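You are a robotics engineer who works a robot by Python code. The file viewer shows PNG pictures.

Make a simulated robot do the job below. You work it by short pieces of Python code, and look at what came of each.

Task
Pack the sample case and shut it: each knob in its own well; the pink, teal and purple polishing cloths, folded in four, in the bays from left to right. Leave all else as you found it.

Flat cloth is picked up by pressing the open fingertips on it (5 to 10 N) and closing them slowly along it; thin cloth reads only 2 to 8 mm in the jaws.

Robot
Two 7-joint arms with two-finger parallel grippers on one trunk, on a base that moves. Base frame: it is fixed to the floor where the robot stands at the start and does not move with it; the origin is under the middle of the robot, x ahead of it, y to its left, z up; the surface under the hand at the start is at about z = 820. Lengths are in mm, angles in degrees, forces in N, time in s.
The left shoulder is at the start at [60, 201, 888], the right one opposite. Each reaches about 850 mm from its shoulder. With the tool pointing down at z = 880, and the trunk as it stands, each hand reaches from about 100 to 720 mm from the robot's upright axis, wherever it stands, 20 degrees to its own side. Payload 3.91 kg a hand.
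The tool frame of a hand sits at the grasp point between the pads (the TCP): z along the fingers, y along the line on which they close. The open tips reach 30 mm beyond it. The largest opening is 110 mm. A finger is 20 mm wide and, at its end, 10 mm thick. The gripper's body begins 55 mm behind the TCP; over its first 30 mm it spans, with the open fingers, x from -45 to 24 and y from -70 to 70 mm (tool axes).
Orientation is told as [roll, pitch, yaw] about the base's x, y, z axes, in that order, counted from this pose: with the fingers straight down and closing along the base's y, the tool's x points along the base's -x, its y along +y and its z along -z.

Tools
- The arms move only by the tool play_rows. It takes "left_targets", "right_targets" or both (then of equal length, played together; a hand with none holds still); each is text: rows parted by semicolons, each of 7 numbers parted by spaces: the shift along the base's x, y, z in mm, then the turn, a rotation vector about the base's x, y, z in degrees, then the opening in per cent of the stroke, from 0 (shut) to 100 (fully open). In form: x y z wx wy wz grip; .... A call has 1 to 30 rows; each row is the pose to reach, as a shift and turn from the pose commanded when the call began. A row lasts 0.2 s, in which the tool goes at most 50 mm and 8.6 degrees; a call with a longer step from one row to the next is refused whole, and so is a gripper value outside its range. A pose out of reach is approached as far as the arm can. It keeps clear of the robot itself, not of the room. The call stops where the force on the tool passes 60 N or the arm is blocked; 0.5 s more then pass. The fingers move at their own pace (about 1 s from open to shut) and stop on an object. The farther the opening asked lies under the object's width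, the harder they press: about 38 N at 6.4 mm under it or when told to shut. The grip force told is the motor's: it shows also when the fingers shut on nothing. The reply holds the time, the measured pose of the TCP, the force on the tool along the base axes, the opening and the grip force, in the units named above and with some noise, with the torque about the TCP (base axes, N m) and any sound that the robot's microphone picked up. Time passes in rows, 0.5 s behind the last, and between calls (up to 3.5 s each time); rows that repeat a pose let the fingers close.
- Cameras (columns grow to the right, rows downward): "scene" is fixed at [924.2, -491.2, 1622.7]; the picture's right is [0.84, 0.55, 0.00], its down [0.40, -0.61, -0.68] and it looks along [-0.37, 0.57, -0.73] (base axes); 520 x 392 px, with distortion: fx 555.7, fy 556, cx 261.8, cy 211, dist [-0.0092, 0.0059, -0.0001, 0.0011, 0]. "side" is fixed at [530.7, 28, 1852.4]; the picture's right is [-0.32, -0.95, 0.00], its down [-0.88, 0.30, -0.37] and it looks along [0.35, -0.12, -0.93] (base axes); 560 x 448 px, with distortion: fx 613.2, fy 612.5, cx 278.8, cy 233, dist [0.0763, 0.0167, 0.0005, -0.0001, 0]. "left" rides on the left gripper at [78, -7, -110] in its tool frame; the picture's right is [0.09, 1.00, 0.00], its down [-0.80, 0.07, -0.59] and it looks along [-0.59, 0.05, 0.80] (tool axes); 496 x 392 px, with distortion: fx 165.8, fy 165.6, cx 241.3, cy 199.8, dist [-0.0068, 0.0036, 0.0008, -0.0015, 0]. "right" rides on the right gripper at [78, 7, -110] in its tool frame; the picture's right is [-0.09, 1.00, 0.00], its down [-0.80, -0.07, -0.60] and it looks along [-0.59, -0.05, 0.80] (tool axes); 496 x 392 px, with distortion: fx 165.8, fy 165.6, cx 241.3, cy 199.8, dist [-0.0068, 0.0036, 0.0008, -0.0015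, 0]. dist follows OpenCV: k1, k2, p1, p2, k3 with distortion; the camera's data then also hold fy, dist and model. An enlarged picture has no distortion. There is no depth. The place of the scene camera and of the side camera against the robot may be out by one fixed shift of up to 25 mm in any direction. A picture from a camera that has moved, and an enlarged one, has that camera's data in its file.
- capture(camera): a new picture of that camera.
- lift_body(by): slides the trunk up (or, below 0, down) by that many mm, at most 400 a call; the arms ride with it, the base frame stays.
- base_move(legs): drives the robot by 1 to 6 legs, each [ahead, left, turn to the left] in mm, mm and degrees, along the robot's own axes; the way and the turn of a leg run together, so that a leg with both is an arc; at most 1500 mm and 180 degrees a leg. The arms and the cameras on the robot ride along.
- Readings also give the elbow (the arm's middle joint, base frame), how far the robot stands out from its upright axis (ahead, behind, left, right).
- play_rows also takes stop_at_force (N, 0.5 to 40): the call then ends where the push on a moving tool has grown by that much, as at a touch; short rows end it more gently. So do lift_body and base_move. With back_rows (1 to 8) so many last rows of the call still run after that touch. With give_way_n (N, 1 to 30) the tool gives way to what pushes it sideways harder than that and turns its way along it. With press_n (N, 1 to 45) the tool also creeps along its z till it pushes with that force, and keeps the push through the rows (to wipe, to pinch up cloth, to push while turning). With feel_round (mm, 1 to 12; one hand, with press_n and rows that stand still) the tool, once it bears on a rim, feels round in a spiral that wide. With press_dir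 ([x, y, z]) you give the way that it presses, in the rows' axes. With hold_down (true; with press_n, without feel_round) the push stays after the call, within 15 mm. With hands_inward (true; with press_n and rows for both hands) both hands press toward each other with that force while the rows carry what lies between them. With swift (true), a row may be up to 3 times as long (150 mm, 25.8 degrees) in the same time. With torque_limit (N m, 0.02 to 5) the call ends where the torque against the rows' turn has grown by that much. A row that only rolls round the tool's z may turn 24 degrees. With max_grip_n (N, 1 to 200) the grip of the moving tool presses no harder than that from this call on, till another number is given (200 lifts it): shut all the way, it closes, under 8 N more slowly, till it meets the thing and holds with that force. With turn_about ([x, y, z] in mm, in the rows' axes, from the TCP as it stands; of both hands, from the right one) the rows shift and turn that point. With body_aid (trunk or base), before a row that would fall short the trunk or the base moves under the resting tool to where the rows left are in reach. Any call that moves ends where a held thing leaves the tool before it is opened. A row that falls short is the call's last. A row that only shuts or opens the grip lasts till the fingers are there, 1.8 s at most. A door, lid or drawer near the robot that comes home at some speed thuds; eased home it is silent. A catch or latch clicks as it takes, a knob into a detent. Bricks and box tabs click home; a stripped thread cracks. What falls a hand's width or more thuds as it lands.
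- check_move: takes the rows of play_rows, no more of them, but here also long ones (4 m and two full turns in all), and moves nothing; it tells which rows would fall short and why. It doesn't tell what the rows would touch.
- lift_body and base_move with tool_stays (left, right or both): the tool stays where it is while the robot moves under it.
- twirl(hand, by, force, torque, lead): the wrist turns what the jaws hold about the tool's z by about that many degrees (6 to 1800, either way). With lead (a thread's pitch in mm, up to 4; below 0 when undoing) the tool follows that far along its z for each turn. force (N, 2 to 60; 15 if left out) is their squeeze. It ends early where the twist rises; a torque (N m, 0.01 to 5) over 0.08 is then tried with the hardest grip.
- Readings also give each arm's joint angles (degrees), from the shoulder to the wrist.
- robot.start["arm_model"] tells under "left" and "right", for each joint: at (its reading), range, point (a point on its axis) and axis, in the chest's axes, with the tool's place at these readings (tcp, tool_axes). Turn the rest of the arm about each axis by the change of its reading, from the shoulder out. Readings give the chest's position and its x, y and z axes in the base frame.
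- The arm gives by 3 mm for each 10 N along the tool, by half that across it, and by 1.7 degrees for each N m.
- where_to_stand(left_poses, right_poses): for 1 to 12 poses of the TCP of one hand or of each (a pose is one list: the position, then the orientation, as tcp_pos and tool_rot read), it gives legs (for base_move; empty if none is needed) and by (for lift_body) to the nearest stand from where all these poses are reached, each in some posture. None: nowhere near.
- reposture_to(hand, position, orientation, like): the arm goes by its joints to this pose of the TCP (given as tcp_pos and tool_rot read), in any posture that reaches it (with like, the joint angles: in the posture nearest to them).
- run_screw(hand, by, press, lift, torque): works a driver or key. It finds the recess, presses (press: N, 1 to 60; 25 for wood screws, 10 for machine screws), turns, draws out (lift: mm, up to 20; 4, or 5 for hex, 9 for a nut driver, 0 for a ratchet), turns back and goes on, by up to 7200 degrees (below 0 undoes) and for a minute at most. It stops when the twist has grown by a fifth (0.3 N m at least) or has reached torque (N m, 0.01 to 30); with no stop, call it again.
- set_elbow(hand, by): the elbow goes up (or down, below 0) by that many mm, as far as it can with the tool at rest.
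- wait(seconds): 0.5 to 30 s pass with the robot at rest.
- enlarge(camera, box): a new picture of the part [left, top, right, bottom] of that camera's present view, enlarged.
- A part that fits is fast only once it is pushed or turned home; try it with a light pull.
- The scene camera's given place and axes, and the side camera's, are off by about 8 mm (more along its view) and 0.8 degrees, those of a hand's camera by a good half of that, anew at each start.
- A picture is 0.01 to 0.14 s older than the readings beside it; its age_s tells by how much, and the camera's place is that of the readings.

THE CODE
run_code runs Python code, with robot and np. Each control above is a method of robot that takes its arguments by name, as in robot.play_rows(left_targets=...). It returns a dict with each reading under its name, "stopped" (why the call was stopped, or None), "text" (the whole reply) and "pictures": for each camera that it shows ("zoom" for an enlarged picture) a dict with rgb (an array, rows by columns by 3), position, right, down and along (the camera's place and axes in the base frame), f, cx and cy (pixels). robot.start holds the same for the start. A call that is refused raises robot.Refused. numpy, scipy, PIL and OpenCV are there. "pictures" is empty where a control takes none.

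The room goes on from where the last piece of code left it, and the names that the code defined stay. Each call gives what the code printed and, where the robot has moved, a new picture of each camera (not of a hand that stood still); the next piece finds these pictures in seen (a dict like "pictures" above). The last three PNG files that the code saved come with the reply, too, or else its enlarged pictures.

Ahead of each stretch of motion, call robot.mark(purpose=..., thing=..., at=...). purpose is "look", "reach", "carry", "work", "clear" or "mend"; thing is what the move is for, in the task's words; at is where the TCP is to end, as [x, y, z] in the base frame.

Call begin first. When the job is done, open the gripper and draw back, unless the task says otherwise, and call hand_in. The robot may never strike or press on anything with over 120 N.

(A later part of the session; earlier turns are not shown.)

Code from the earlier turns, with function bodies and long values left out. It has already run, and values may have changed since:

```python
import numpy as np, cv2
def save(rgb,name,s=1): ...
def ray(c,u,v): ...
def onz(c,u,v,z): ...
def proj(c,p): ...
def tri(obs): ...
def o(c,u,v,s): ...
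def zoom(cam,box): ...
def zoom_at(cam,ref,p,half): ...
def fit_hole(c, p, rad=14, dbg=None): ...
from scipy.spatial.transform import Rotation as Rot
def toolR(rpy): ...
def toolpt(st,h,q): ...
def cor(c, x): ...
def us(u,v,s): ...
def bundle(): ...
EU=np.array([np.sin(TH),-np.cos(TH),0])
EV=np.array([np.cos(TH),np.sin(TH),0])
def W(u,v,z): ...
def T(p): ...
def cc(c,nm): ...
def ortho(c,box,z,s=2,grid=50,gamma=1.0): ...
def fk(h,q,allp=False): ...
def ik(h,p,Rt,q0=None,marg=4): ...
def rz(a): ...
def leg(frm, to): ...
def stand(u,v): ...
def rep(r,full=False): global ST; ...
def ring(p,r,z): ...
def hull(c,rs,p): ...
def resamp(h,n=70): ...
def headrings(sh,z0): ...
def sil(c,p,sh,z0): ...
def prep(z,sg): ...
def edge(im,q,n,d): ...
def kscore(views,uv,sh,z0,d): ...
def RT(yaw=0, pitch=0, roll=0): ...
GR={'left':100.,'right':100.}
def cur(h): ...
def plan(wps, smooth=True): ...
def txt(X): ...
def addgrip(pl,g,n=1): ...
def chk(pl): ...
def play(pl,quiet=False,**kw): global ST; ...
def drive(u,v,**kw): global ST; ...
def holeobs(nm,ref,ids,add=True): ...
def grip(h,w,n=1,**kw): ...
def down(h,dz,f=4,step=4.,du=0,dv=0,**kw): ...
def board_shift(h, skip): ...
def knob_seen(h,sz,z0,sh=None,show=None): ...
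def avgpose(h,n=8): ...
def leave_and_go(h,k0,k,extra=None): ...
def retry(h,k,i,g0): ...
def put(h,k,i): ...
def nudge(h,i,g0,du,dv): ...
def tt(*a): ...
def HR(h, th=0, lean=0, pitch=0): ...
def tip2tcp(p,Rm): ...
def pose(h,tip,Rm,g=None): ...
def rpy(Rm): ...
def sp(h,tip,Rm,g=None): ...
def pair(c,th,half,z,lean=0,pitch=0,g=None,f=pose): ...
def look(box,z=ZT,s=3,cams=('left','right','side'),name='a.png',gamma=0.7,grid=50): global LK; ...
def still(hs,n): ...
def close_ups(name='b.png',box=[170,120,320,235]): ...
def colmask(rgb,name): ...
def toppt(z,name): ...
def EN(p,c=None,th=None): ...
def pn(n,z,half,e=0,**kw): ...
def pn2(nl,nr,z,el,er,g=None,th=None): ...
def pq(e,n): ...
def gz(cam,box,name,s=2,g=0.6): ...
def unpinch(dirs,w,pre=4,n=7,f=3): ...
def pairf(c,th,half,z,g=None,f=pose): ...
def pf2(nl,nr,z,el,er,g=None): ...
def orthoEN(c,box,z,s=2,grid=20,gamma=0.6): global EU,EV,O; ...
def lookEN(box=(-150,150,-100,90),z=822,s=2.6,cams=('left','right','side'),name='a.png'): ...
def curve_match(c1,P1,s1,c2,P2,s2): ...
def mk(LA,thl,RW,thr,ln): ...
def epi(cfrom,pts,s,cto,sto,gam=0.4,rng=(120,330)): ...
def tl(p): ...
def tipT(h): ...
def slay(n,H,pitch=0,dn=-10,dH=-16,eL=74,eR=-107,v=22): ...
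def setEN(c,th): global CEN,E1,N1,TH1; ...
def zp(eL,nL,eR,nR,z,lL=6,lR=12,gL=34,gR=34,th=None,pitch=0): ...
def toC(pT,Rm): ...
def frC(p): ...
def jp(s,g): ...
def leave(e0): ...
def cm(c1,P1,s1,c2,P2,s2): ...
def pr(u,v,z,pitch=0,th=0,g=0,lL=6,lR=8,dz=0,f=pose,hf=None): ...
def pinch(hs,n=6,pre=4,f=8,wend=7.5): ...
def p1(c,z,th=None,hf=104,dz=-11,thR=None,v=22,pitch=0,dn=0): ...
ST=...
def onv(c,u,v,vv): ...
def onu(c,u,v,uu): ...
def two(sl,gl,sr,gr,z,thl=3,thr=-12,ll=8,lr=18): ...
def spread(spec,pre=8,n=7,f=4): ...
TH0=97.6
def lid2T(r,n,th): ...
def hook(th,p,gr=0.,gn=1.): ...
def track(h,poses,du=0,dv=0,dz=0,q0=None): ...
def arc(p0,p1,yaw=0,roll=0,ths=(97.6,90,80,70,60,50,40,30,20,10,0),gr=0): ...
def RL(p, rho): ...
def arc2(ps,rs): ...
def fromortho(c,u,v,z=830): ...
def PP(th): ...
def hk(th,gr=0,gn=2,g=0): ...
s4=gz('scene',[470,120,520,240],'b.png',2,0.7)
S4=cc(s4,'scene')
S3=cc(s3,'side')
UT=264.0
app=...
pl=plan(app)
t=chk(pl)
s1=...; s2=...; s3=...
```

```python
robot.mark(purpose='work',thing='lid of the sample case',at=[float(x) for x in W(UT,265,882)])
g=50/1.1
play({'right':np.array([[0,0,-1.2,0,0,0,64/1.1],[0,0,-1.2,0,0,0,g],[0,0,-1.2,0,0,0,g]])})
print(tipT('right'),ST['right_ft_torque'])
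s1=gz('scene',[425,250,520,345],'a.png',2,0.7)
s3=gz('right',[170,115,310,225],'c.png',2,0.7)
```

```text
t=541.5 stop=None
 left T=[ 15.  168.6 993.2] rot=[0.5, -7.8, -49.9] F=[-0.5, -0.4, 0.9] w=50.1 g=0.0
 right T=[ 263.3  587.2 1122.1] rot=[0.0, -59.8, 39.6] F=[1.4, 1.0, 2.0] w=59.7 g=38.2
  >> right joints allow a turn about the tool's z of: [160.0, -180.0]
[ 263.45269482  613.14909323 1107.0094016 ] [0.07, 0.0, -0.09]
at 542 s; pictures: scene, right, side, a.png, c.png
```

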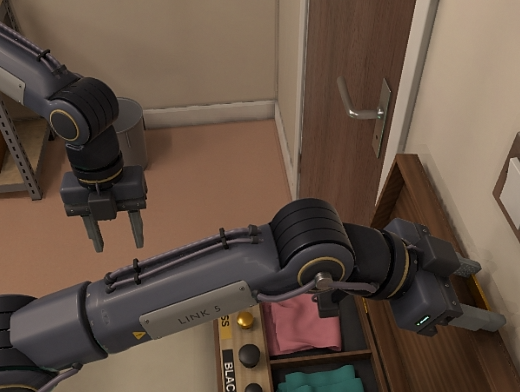

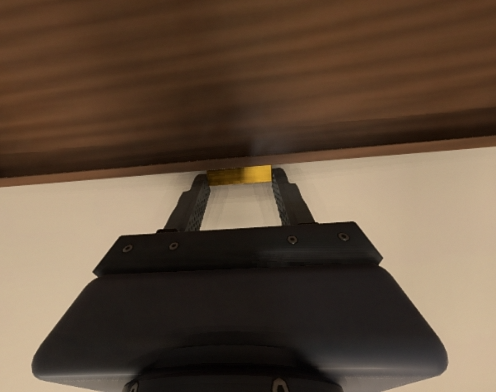

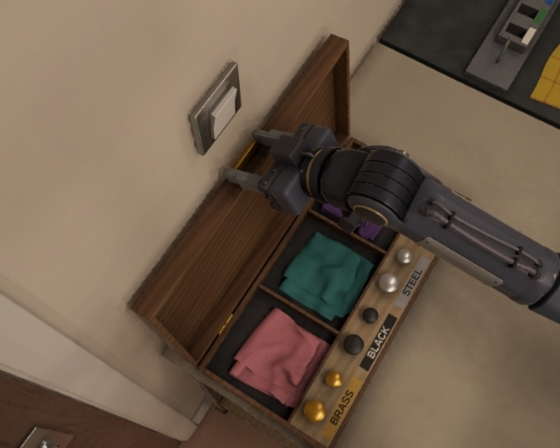

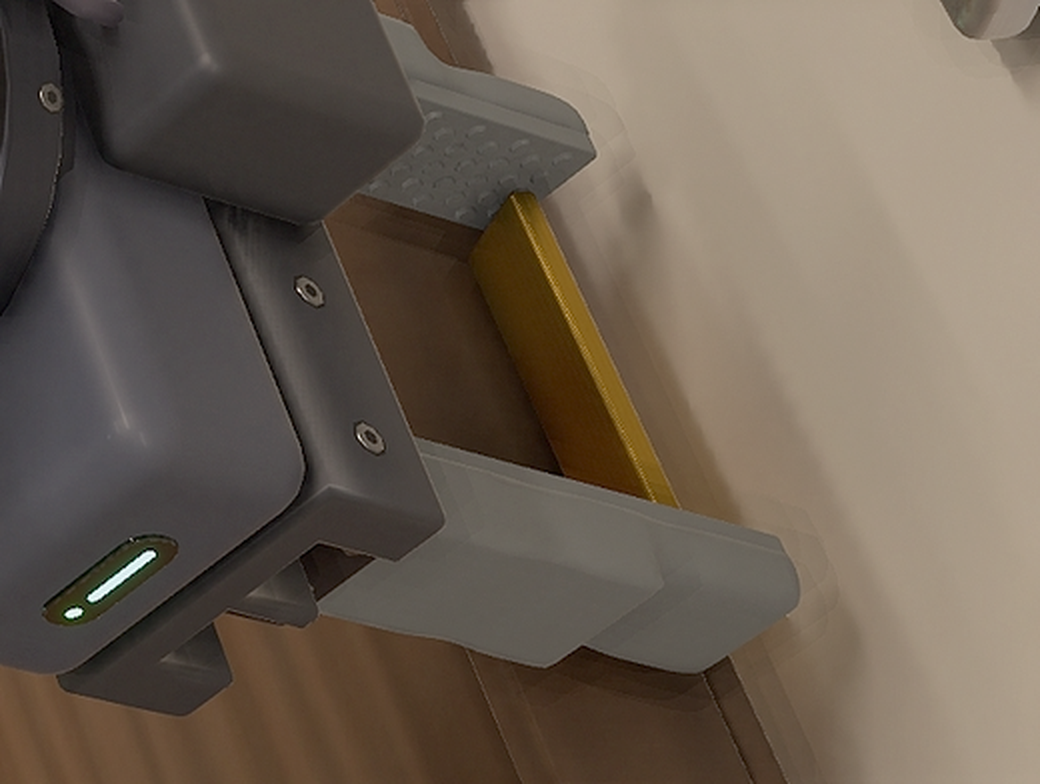

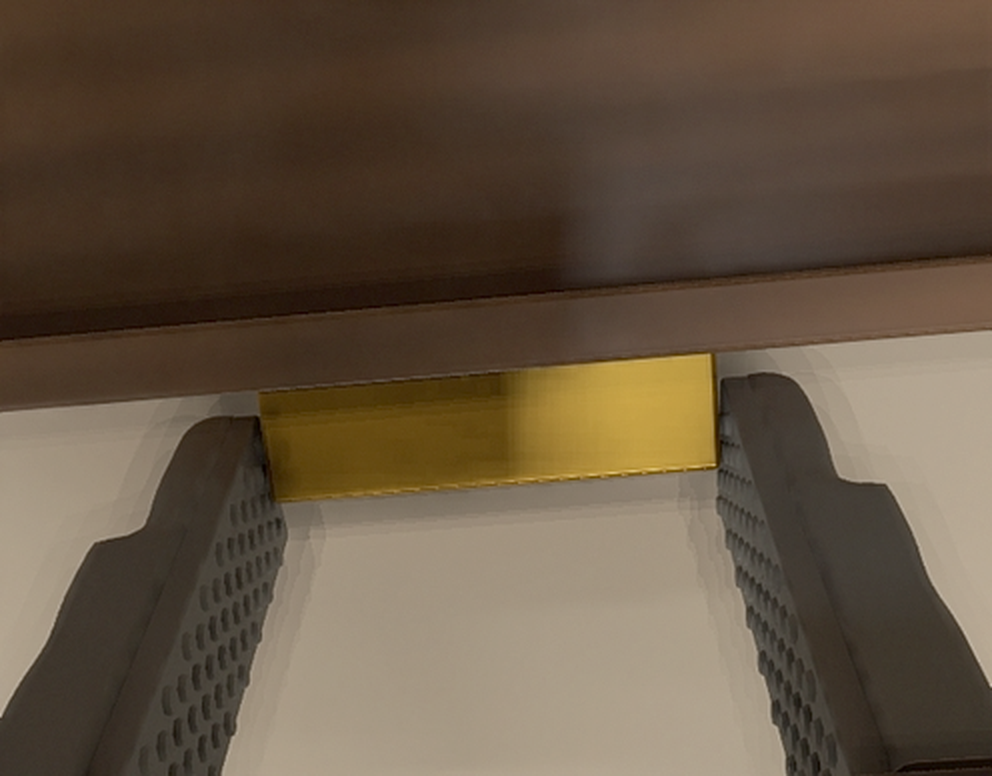

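```python
HG=np.array([551.,848.])
P0=np.array([607.6,1106.5])-HG; a=np.radians(TH0)
PR_=P0@np.array([-np.cos(a),np.sin(a)]); PN_=P0@np.array([np.sin(a),np.cos(a)]); print(PR_,PN_)
def piv(th,p,dr=0.,od=4.5,on=3.2):
    b=np.radians(p); d=np.array([np.sin(b),-np.cos(b)]); nf=np.array([np.cos(b),np.sin(b)])
    return lid2T(PR_+dr,PN_,th)+od*d+on*nf
def arcrows(ths,pf,drf=lambda th:0.,th0=None):
    # rows relative to the nominal pose at ths[0]
    P=[]
    for th in ths:
        Rm=RT(0,pf(th),0); P.append((W(*tip2tcp((UT,*piv(th,pf(th),drf(th))),Rm)),Rm))
    return {'right':np.array([[*(p-P[0][0]),*Rot.from_matrix(Rm@P[0][1].T).as_rotvec(degrees=True),GR['right']] for p,Rm in P[1:]])}
print(piv(97.6,60))
PF=lambda th: float(np.interp(th,[0,60,97.6],[52,57,60]))
play(arcrows(np.linspace(97.6,82,8),PF),stop_at_force=15)
r_=robot.wait(seconds=0.5); rep({**ST,**r_})
def Flid(th):
    F=np.array(ST['right_wrist_force']); f=np.array([F@EV,F[2]]); a=np.radians(th)
    return dict(u=round(float(F@EU),1),r=round(float(f@[-np.cos(a),np.sin(a)]),1),n=round(float(f@[np.sin(a),np.cos(a)]),1))
print(tipT('right'),piv(82,PF(82)),Flid(82),ST['right_ft_torque'])
s1=gz('scene',[390,240,500,345],'a.png',2,0.7)
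s3=gz('right',[170,115,310,225],'c.png',2,0.7)
```

```text
263.7149288435767 21.914522696771154
[ 613.09711432 1107.02128129]
t=544.9 stop=None
 left T=[ 15.3 168.6 993.2] rot=[0.5, -7.8, -49.9] F=[-0.2, -0.2, 0.6] w=50.1 g=0.1
 right T=[ 264.   515.3 1128.2] rot=[0.2, -59.3, 39.8] F=[1.2, -1.2, 3.3] w=59.7 g=37.9
  >> right joints allow a turn about the tool's z of: [190.0, -210.0]
t=545.4 stop=None
 left T=[ 15.2 168.5 993.2] rot=[0.5, -7.8, -49.9] F=[0.8, 0.2, -0.3] w=50.1 g=0.0
 right T=[ 264.   515.1 1128.2] rot=[0.2, -59.3, 39.8] F=[1.5, 0.5, 3.7] w=59.7 g=37.7
[ 263.90714158  540.87930162 1112.88380577] [ 541.50636822 1112.60013495] {'u': 0.6, 'r': 3.5, 'n': 2.0} [0.11, -0.23, 0.01]
at 545 s; pictures: scene, right, side, a.png, c.png
```

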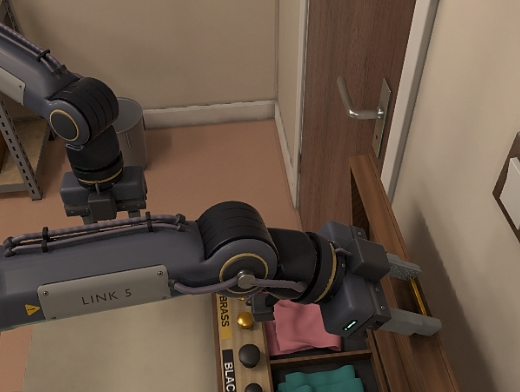

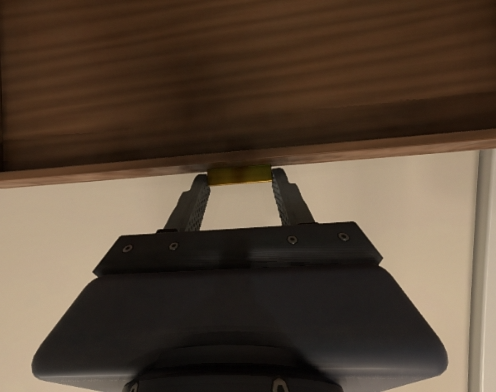

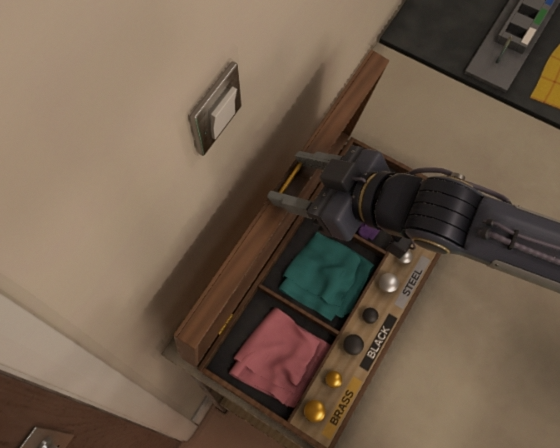

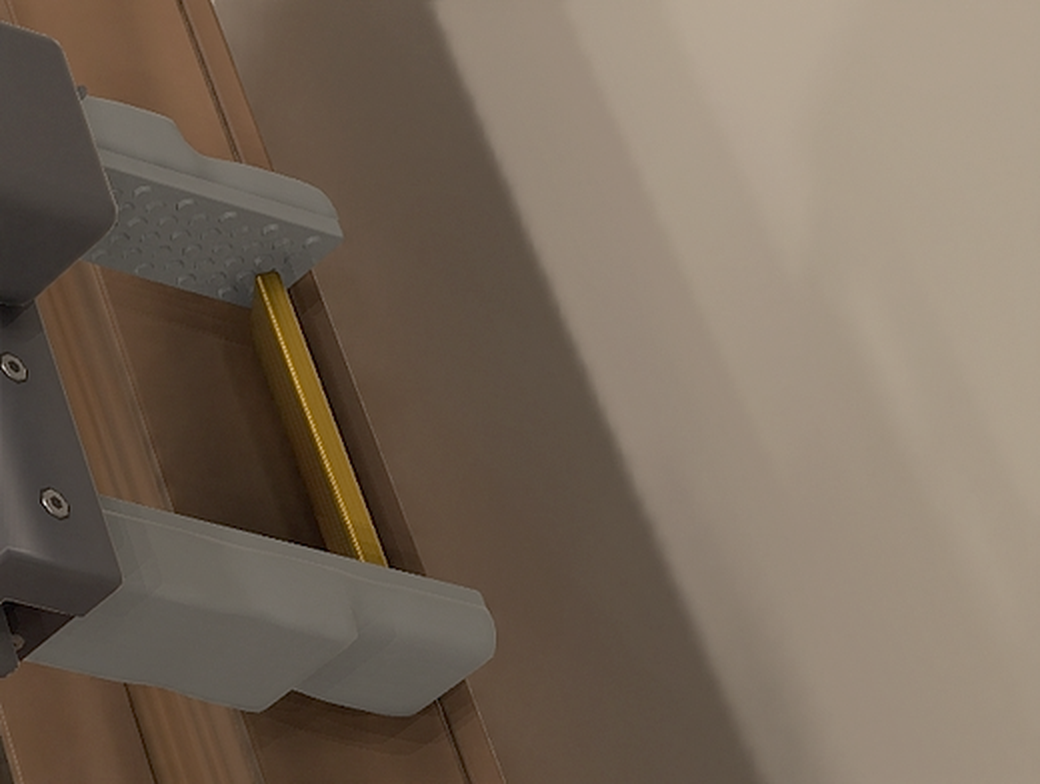

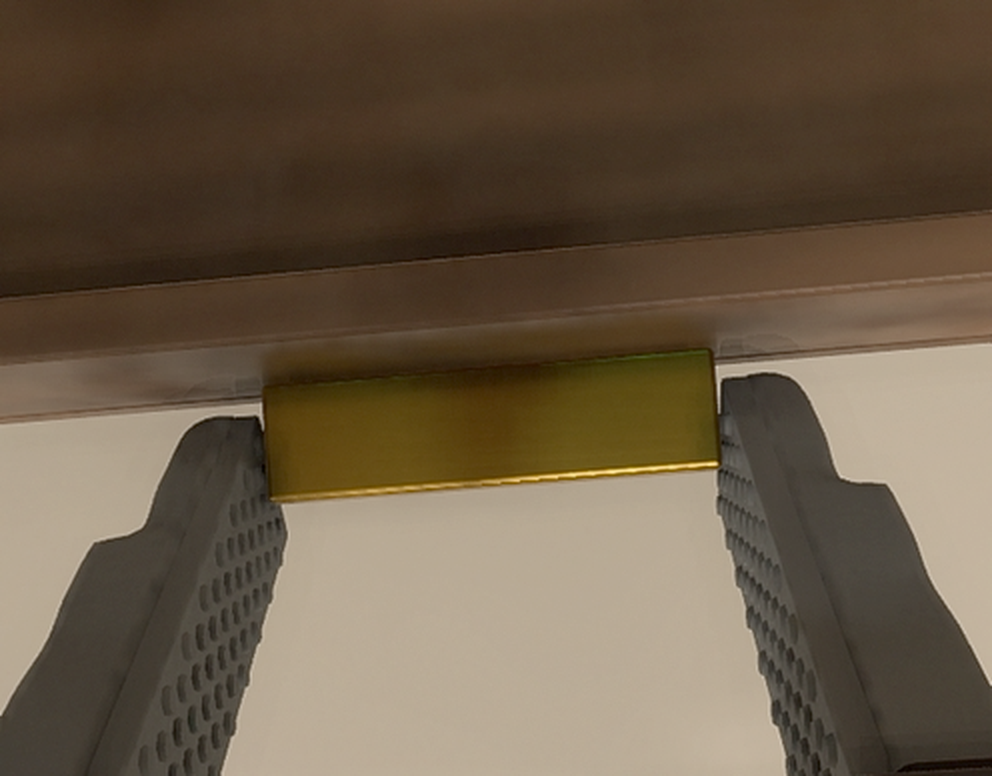

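```python
p82=PF(82)
PF=lambda th: float(np.interp(th,[0,30,60,82],[48,48,53,p82]))
DR=lambda th: float(np.interp(th,[0,25,70,82],[1.8,0.5,0.5,0]))
s=np.r_[0,np.cumsum([1,2.2]+[3.2]*15+[2.2,1])]; ths=82-s*(52/s[-1])
pl=arcrows(ths,PF,DR)
allr=arcrows(np.linspace(82,-1,28),PF,DR)
print(chk(allr))
t=chk(pl); print(t)
if t.startswith('every'):
    play(pl)
    print(tipT('right'),piv(30,PF(30),DR(30)),Flid(30),ST['right_ft_torque'],ST['right_joint angles'])
    s3=gz('right',[170,115,310,225],'c.png',2,0.7)
```

```text
every row is in reach
every row is in reach
t=549.6 stop=None
 left T=[ 15.3 169.  993. ] rot=[0.5, -7.7, -49.9] F=[0.0, 0.4, 0.1] w=50.1 g=0.1
 right T=[ 263.9  317.4 1016.4] rot=[0.0, -48.4, 39.8] F=[3.1, 1.2, -2.2] w=59.7 g=38.0
  >> right joints allow a turn about the tool's z of: [220.0, -240.0]
[263.93352799 339.87956402 996.48221362] [338.62579057 998.4529735 ] {'u': 1.1, 'r': -3.8, 'n': -0.3} [0.1, -0.06, 0.09] [-51.0, 27.2, -46.0, 105.6, -34.4, 11.4, 38.6]
at 550 s; pictures: scene, right, side, c.png
```

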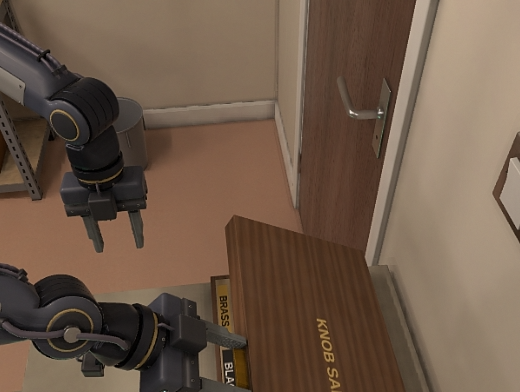

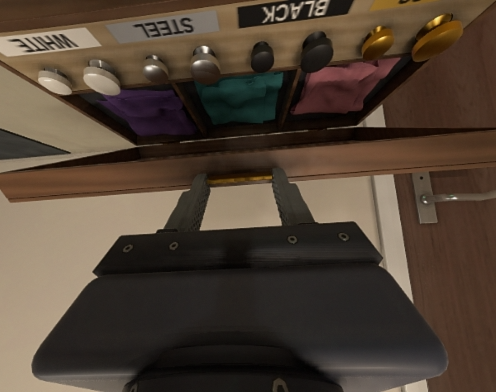

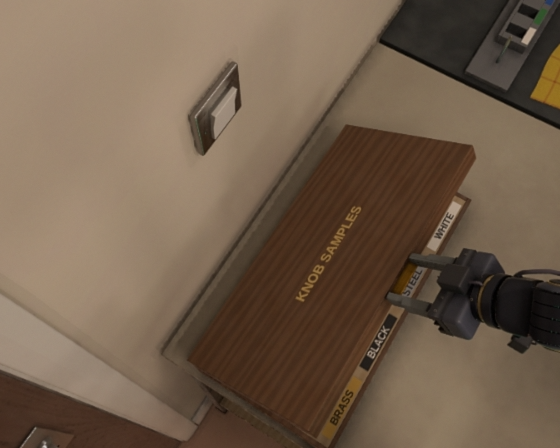

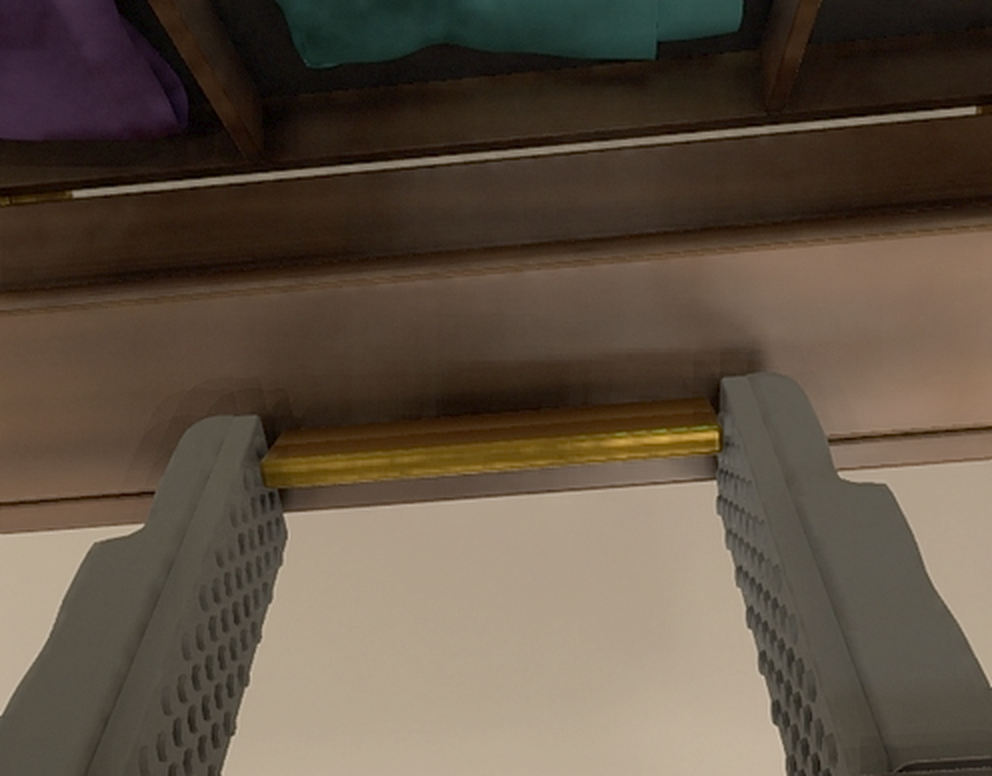

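```python
S3=cc(s3,'right'); p_,Rm=cur('right'); tip=p_+Rm[:,2]*30
for (x,y,s_) in ((262,461,1),(266,487,1),(719,425,-1),(720,449,-1),(283,434,1),(706,398,-1),(257,416,1),(722,379,-1),(287,536,1),(717,499,-1)):
    q=W(*onu(*o(S3,x,y,2),T(tip)[0]+s_*29.85))-tip
    print((x,y),'d',round(q@Rm[:,2],1),'nf',round(-q@Rm[:,0],1))
k1=gz('right',[0,0,260,150],'a.png',2,0.6); k2=gz('right',[236,0,496,150],'b.png',2,0.6)
```

```text
(262, 461) d -11.6 nf -6.6
(266, 487) d -12.5 nf -3.3
(719, 425) d 4.0 nf 1.6
(720, 449) d 2.6 nf 4.6
(283, 434) d 1.2 nf -3.6
(706, 398) d 17.4 nf 4.2
(257, 416) d -9.0 nf -11.6
(722, 379) d 2.2 nf -6.2
(287, 536) d -8.5 nf 6.8
(717, 499) d 4.5 nf 13.9
at 550 s; pictures: a.png, b.png
```

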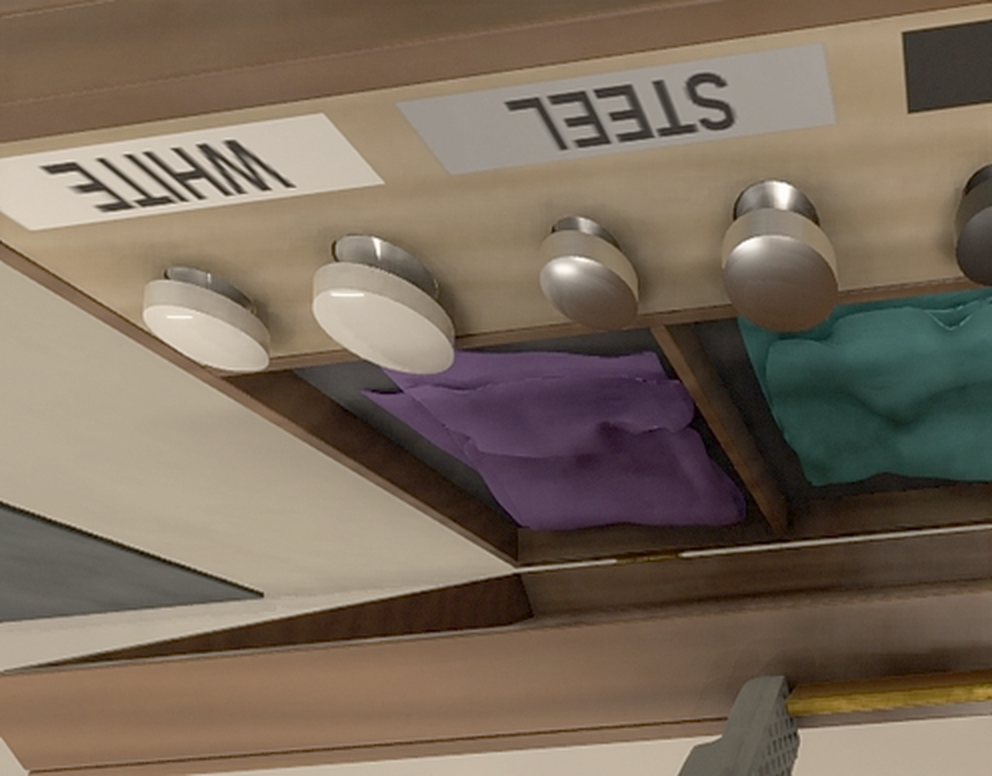

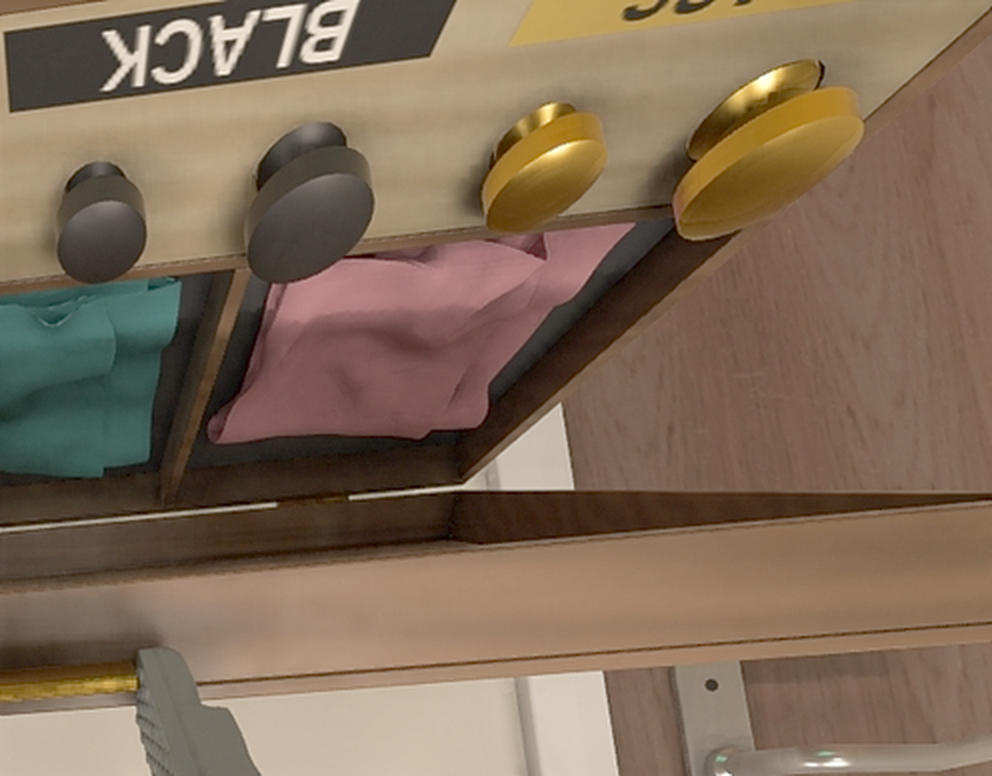

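```python
s2=gz('side',[365,240,445,315],'b.png',2,0.7)
```

```text
at 550 s; pictures: b.png
```

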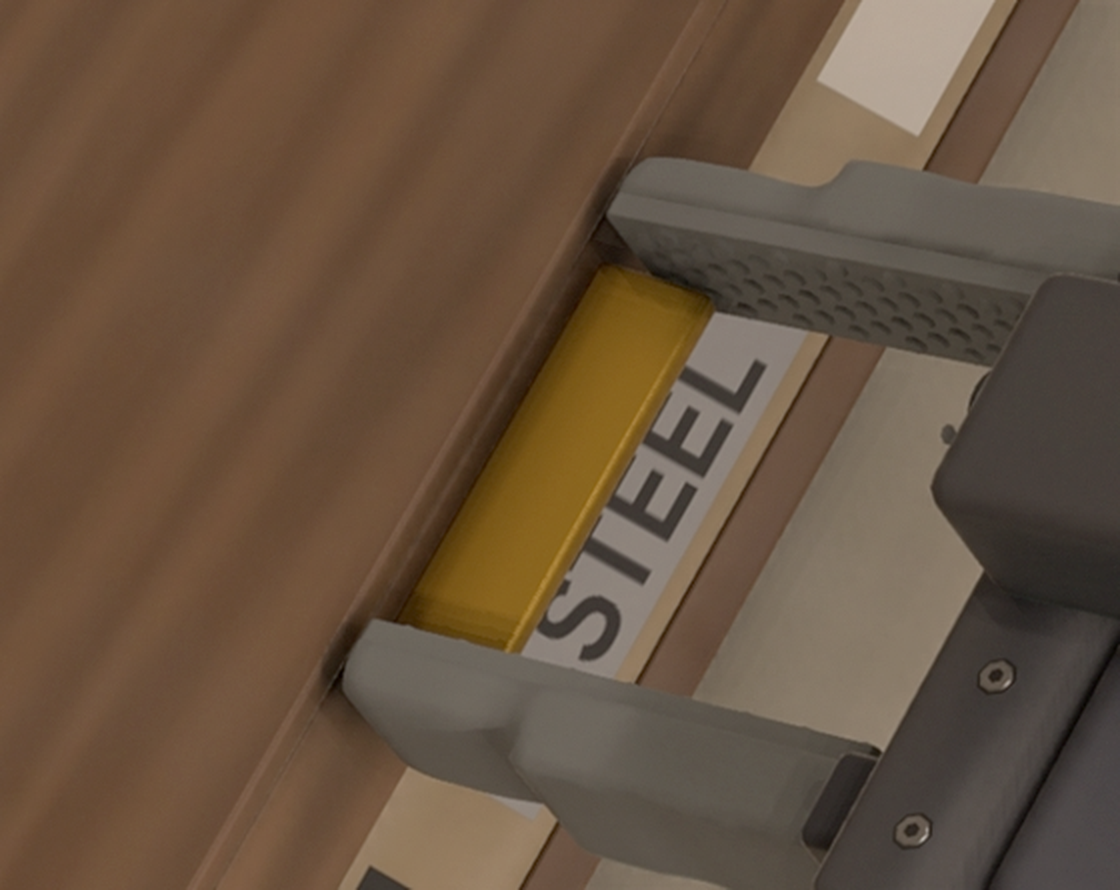

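```python
DR=lambda th: float(np.interp(th,[0,15,30],[0.8,0.2,0.5]))
s=np.r_[0,np.cumsum([1,2]+[2.6]*8+[1.8,1])]; ths=30-s*(25/s[-1])
play(arcrows(ths,PF,DR))
print(tipT('right'),piv(5,PF(5),DR(5)),Flid(5),ST['right_joint angles'])
if ST['stopped'] is None and ST['right_gripper_width']>55:
    play(arcrows(np.linspace(5,-2,10),PF,DR),stop_at_force=6)
    print(tipT('right'),piv(0,PF(0),DR(0)),Flid(0),ST['right_joint angles'])
s3=gz('right',[0,60,496,260],'c.png',2,0.7)
s2=gz('side',[365,240,465,325],'b.png',2,0.7)
```

```text
t=552.4 stop=None
 left T=[ 15.3 168.7 993.1] rot=[0.5, -7.8, -49.9] F=[0.5, 0.8, 0.4] w=50.1 g=0.0
 right T=[264.5 273.1 913.3] rot=[0.2, -49.1, 39.7] F=[5.1, 0.6, -0.7] w=59.9 g=37.7
  >> right joints allow a turn about the tool's z of: [240.0, -300.0]
[264.46409533 295.8064215  893.65789526] [295.08621542 892.23467098] {'u': 2.8, 'r': -4.3, 'n': -0.3} [-57.6, 45.0, -60.1, 121.0, -27.5, -16.4, 43.9]
t=554.4 stop=stopped in row 8 (right hand): the force on the tool changed by as much as was asked; the commanded pose now lies on the row's line, as far along as the tool got
 left T=[ 14.7 168.4 993.2] rot=[0.5, -7.8, -49.9] F=[-0.7, -0.2, 0.2] w=50.1 g=0.0
 right T=[263.8 269.9 892.6] rot=[0.3, -49.1, 39.6] F=[-1.3, 0.2, 0.6] w=59.8 g=38.1
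  >> right joints allow a turn about the tool's z of: [310.0, -290.0] | stopped in row 8 (right hand): the force on the tool changed by as much as was asked; the commanded pose now lies on the row's line, as far along as the tool got
[263.74018761 292.61995827 872.95804484] [291.97044081 869.28149841] {'u': -1.0, 'r': 0.9, 'n': 0.6} [-56.6, 49.4, -60.2, 122.1, -26.8, -21.0, 45.7]
at 554 s; pictures: scene, right, side, c.png, b.png
```

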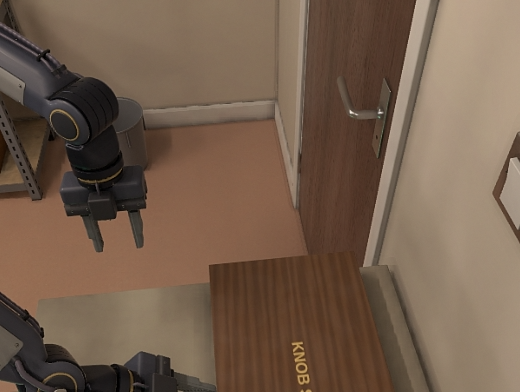

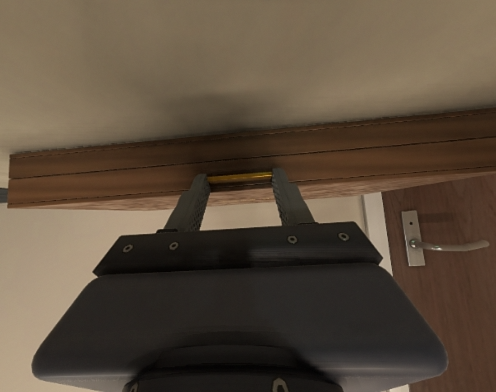

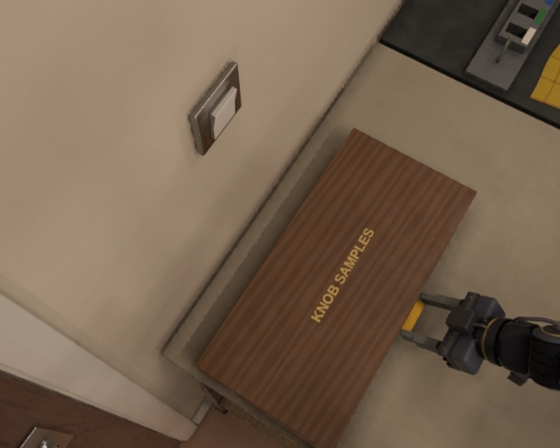

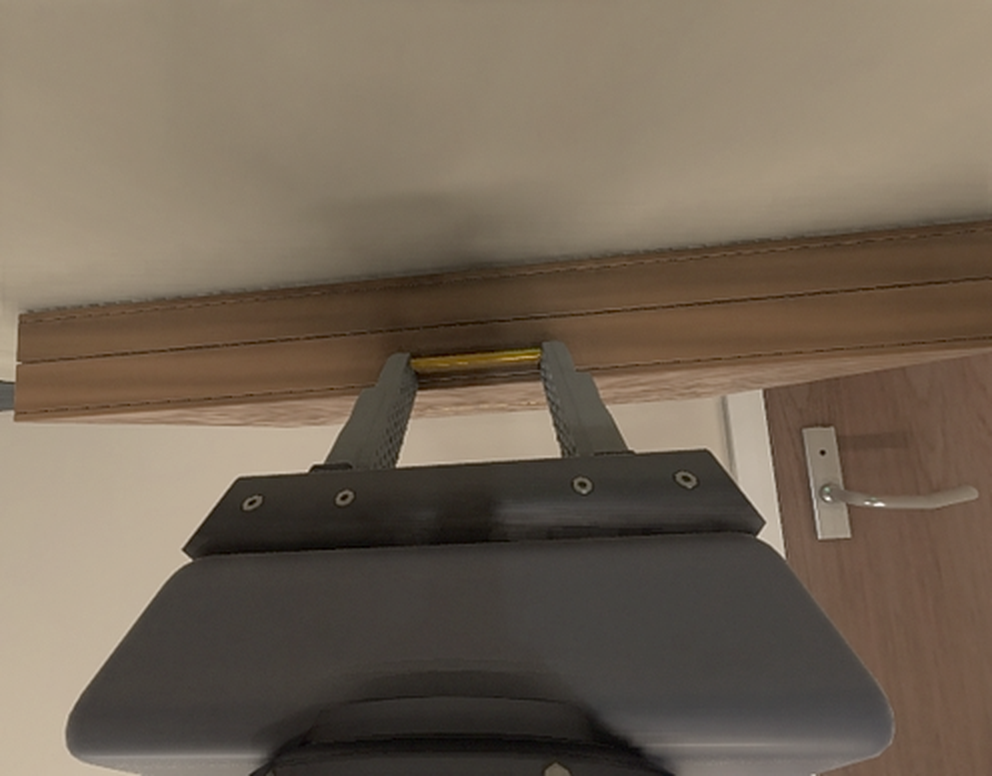

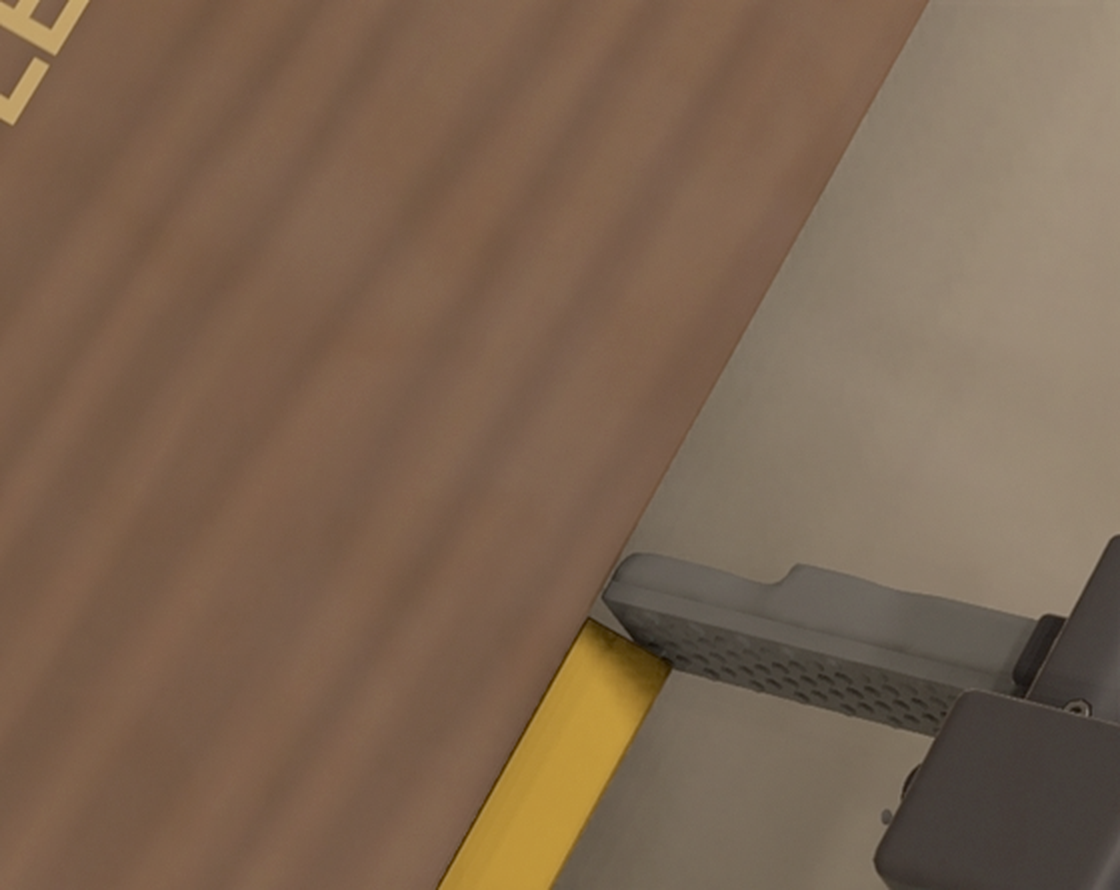

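```python
a1=gz('right',[0,135,90,215],'a.png',2,0.7)
a2=gz('right',[195,125,290,195],'b.png',2,0.7)
l=robot.capture(camera='left')['pictures']['left']
a3=gz('left',[290,100,440,220],'c.png',2,0.7)
```

```text
at 554 s; pictures: a.png, b.png, c.png
```

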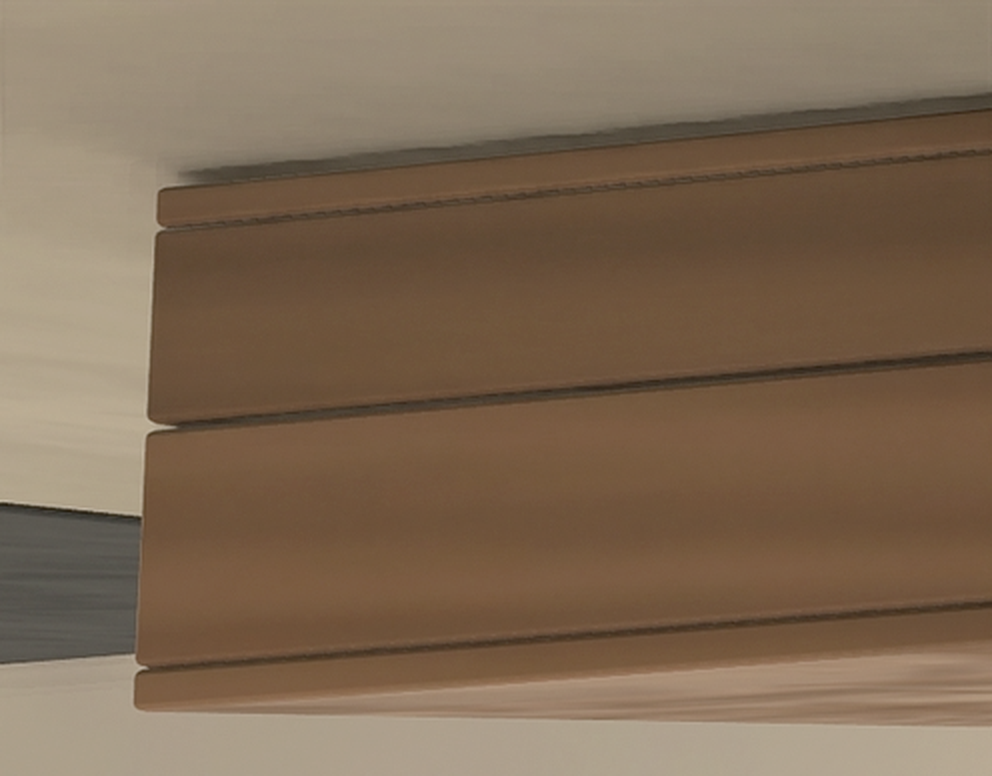

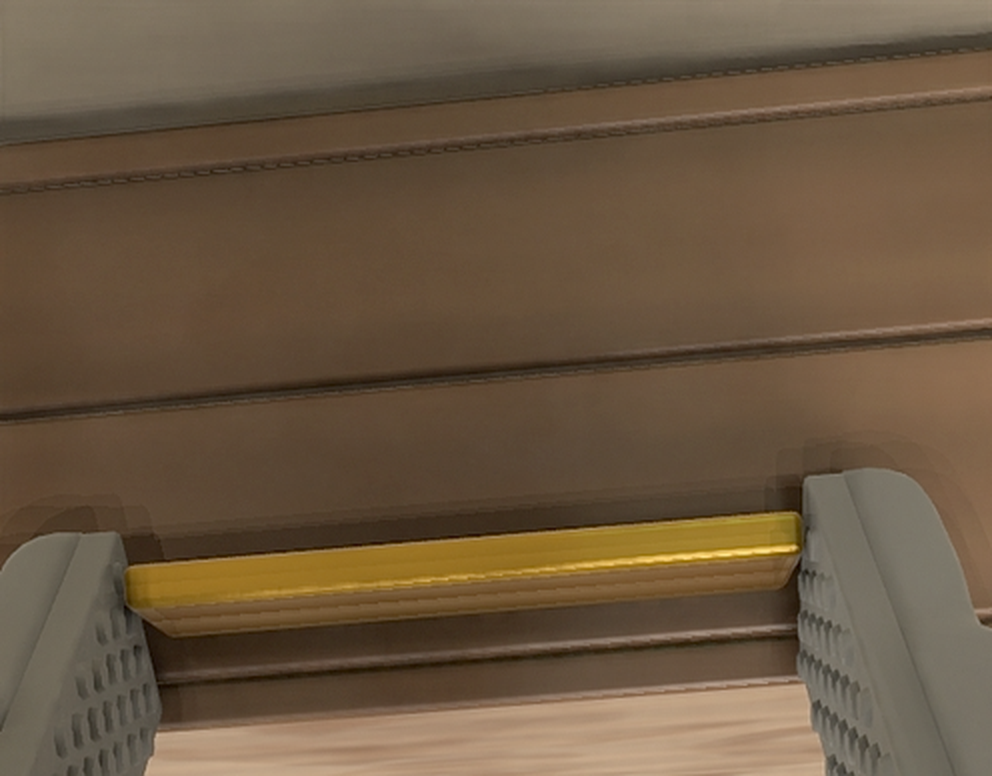

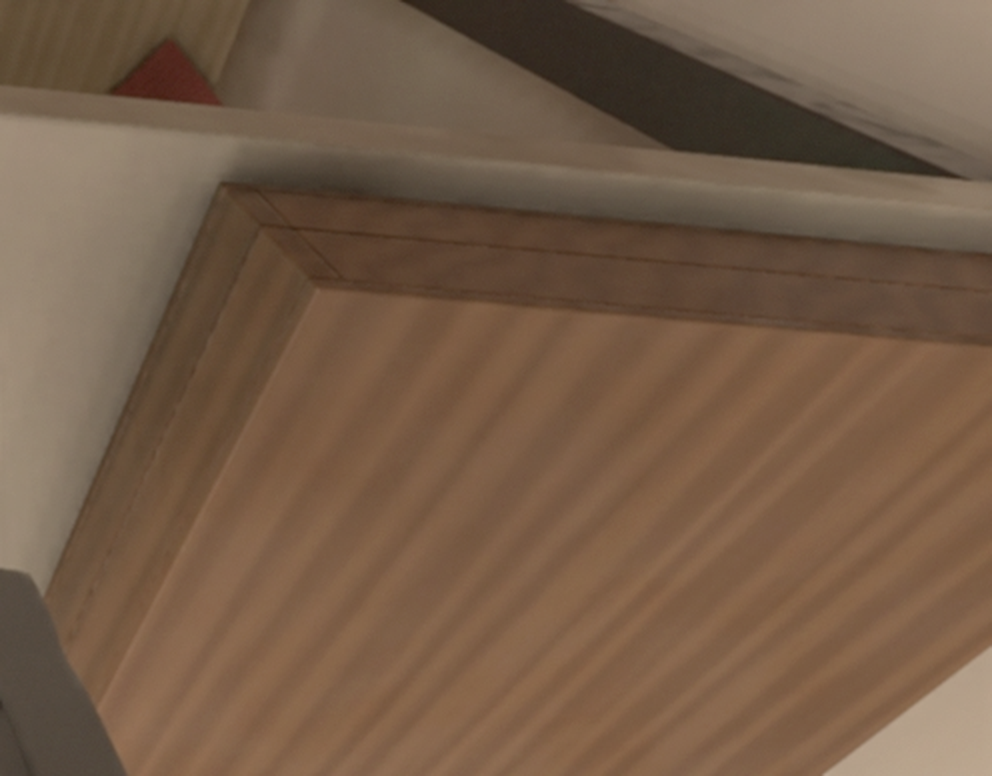

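```python
Rr=RT(0,35,0)
robot.mark(purpose='clear',thing='lid of the sample case',at=[float(x) for x in W(*tip2tcp((285,215,975),Rr))])
pl=plan([dict(right=(None,None,78),n=3),dict(right=pose('right',(264,268,895),RT(0,48,0),85),v=15),dict(right=pose('right',(270,205,975),RT(0,44,0),90),v=32)])
t=chk(pl); print(t)
if t.startswith('every'):
    play(pl)
    print(tipT('right'),ST['right_joint angles'])
    a1=gz('right',[0,30,496,230],'a.png',2,0.7)
    a3=gz('left',[290,100,440,220],'c.png',2,0.7)
```

```text
every row is in reach
t=558.0 stop=None
 left T=[ 15.2 168.5 993.2] rot=[0.5, -7.8, -49.9] F=[-0.2, 0.6, -0.7] w=50.1 g=0.1
 right T=[268.8 182.7 996.1] rot=[-0.4, -42.8, 40.3] F=[-0.1, 0.1, 0.7] w=89.7 g=0.3
  >> right joints allow a turn about the tool's z of: [230.0, -240.0]
[268.89161745 203.03389856 974.08864048] [-92.7, 20.0, -82.5, 128.0, -33.3, 12.6, 39.9]
at 558 s; pictures: scene, right, side, a.png, c.png
```

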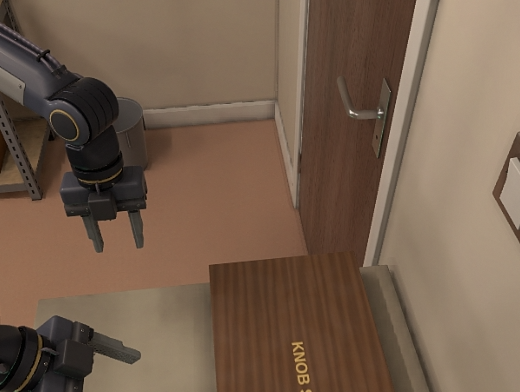

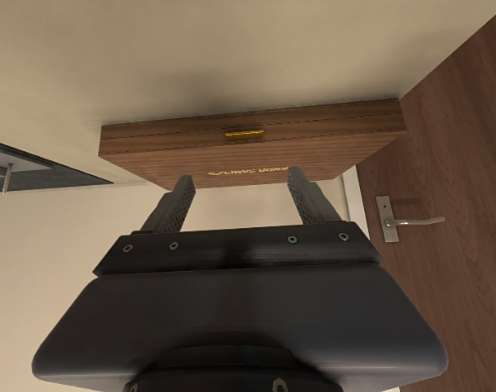

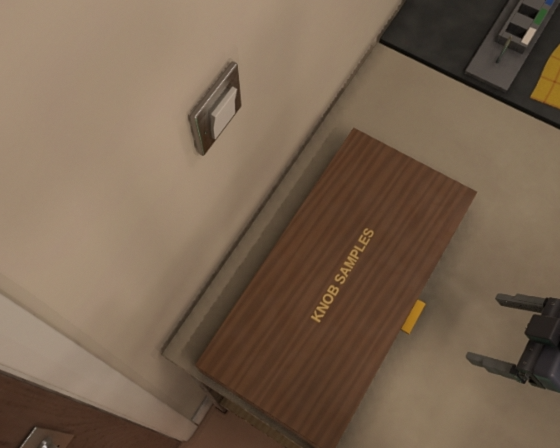

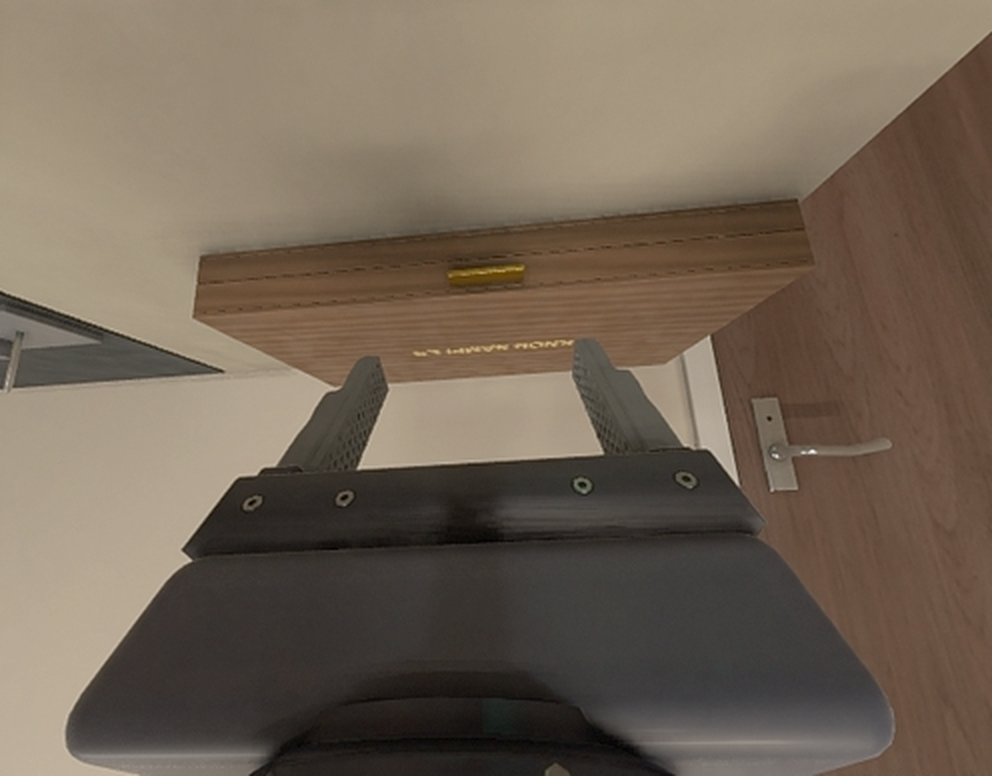

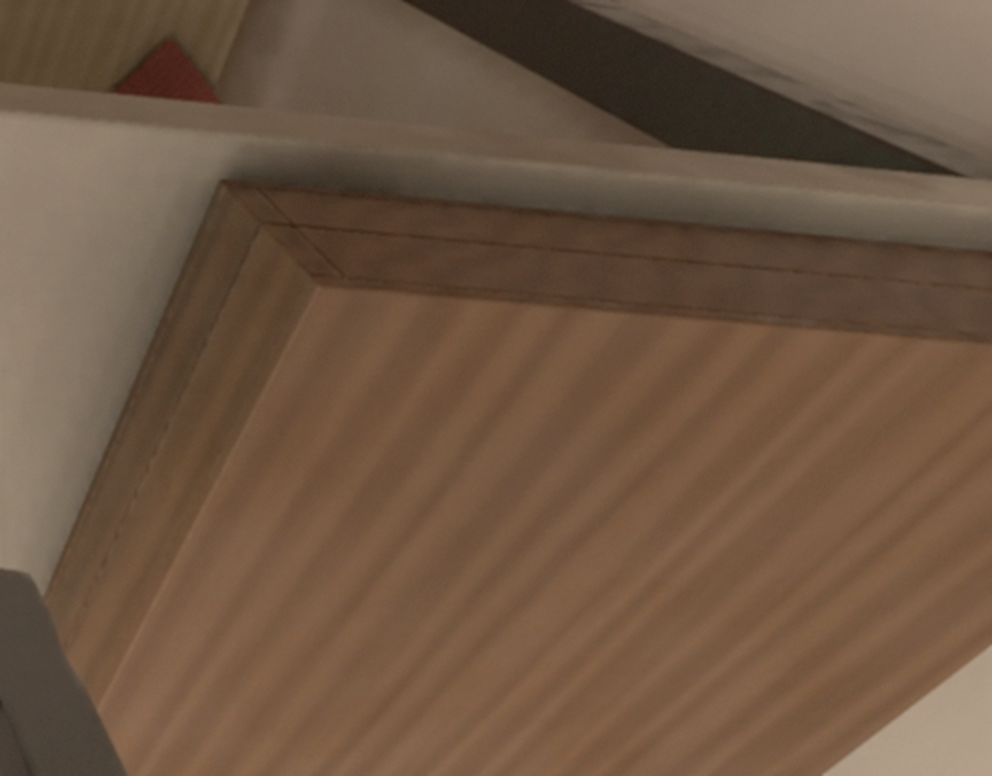

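```python
for nm,f in (('side','a.png'),('scene','b.png')):
    save(np.hstack([robot.start['pictures'][nm]['rgb'],robot.capture(camera=nm)['pictures'][nm]['rgb']]),f)
```

```text
at 558 s; pictures: a.png, b.png
```

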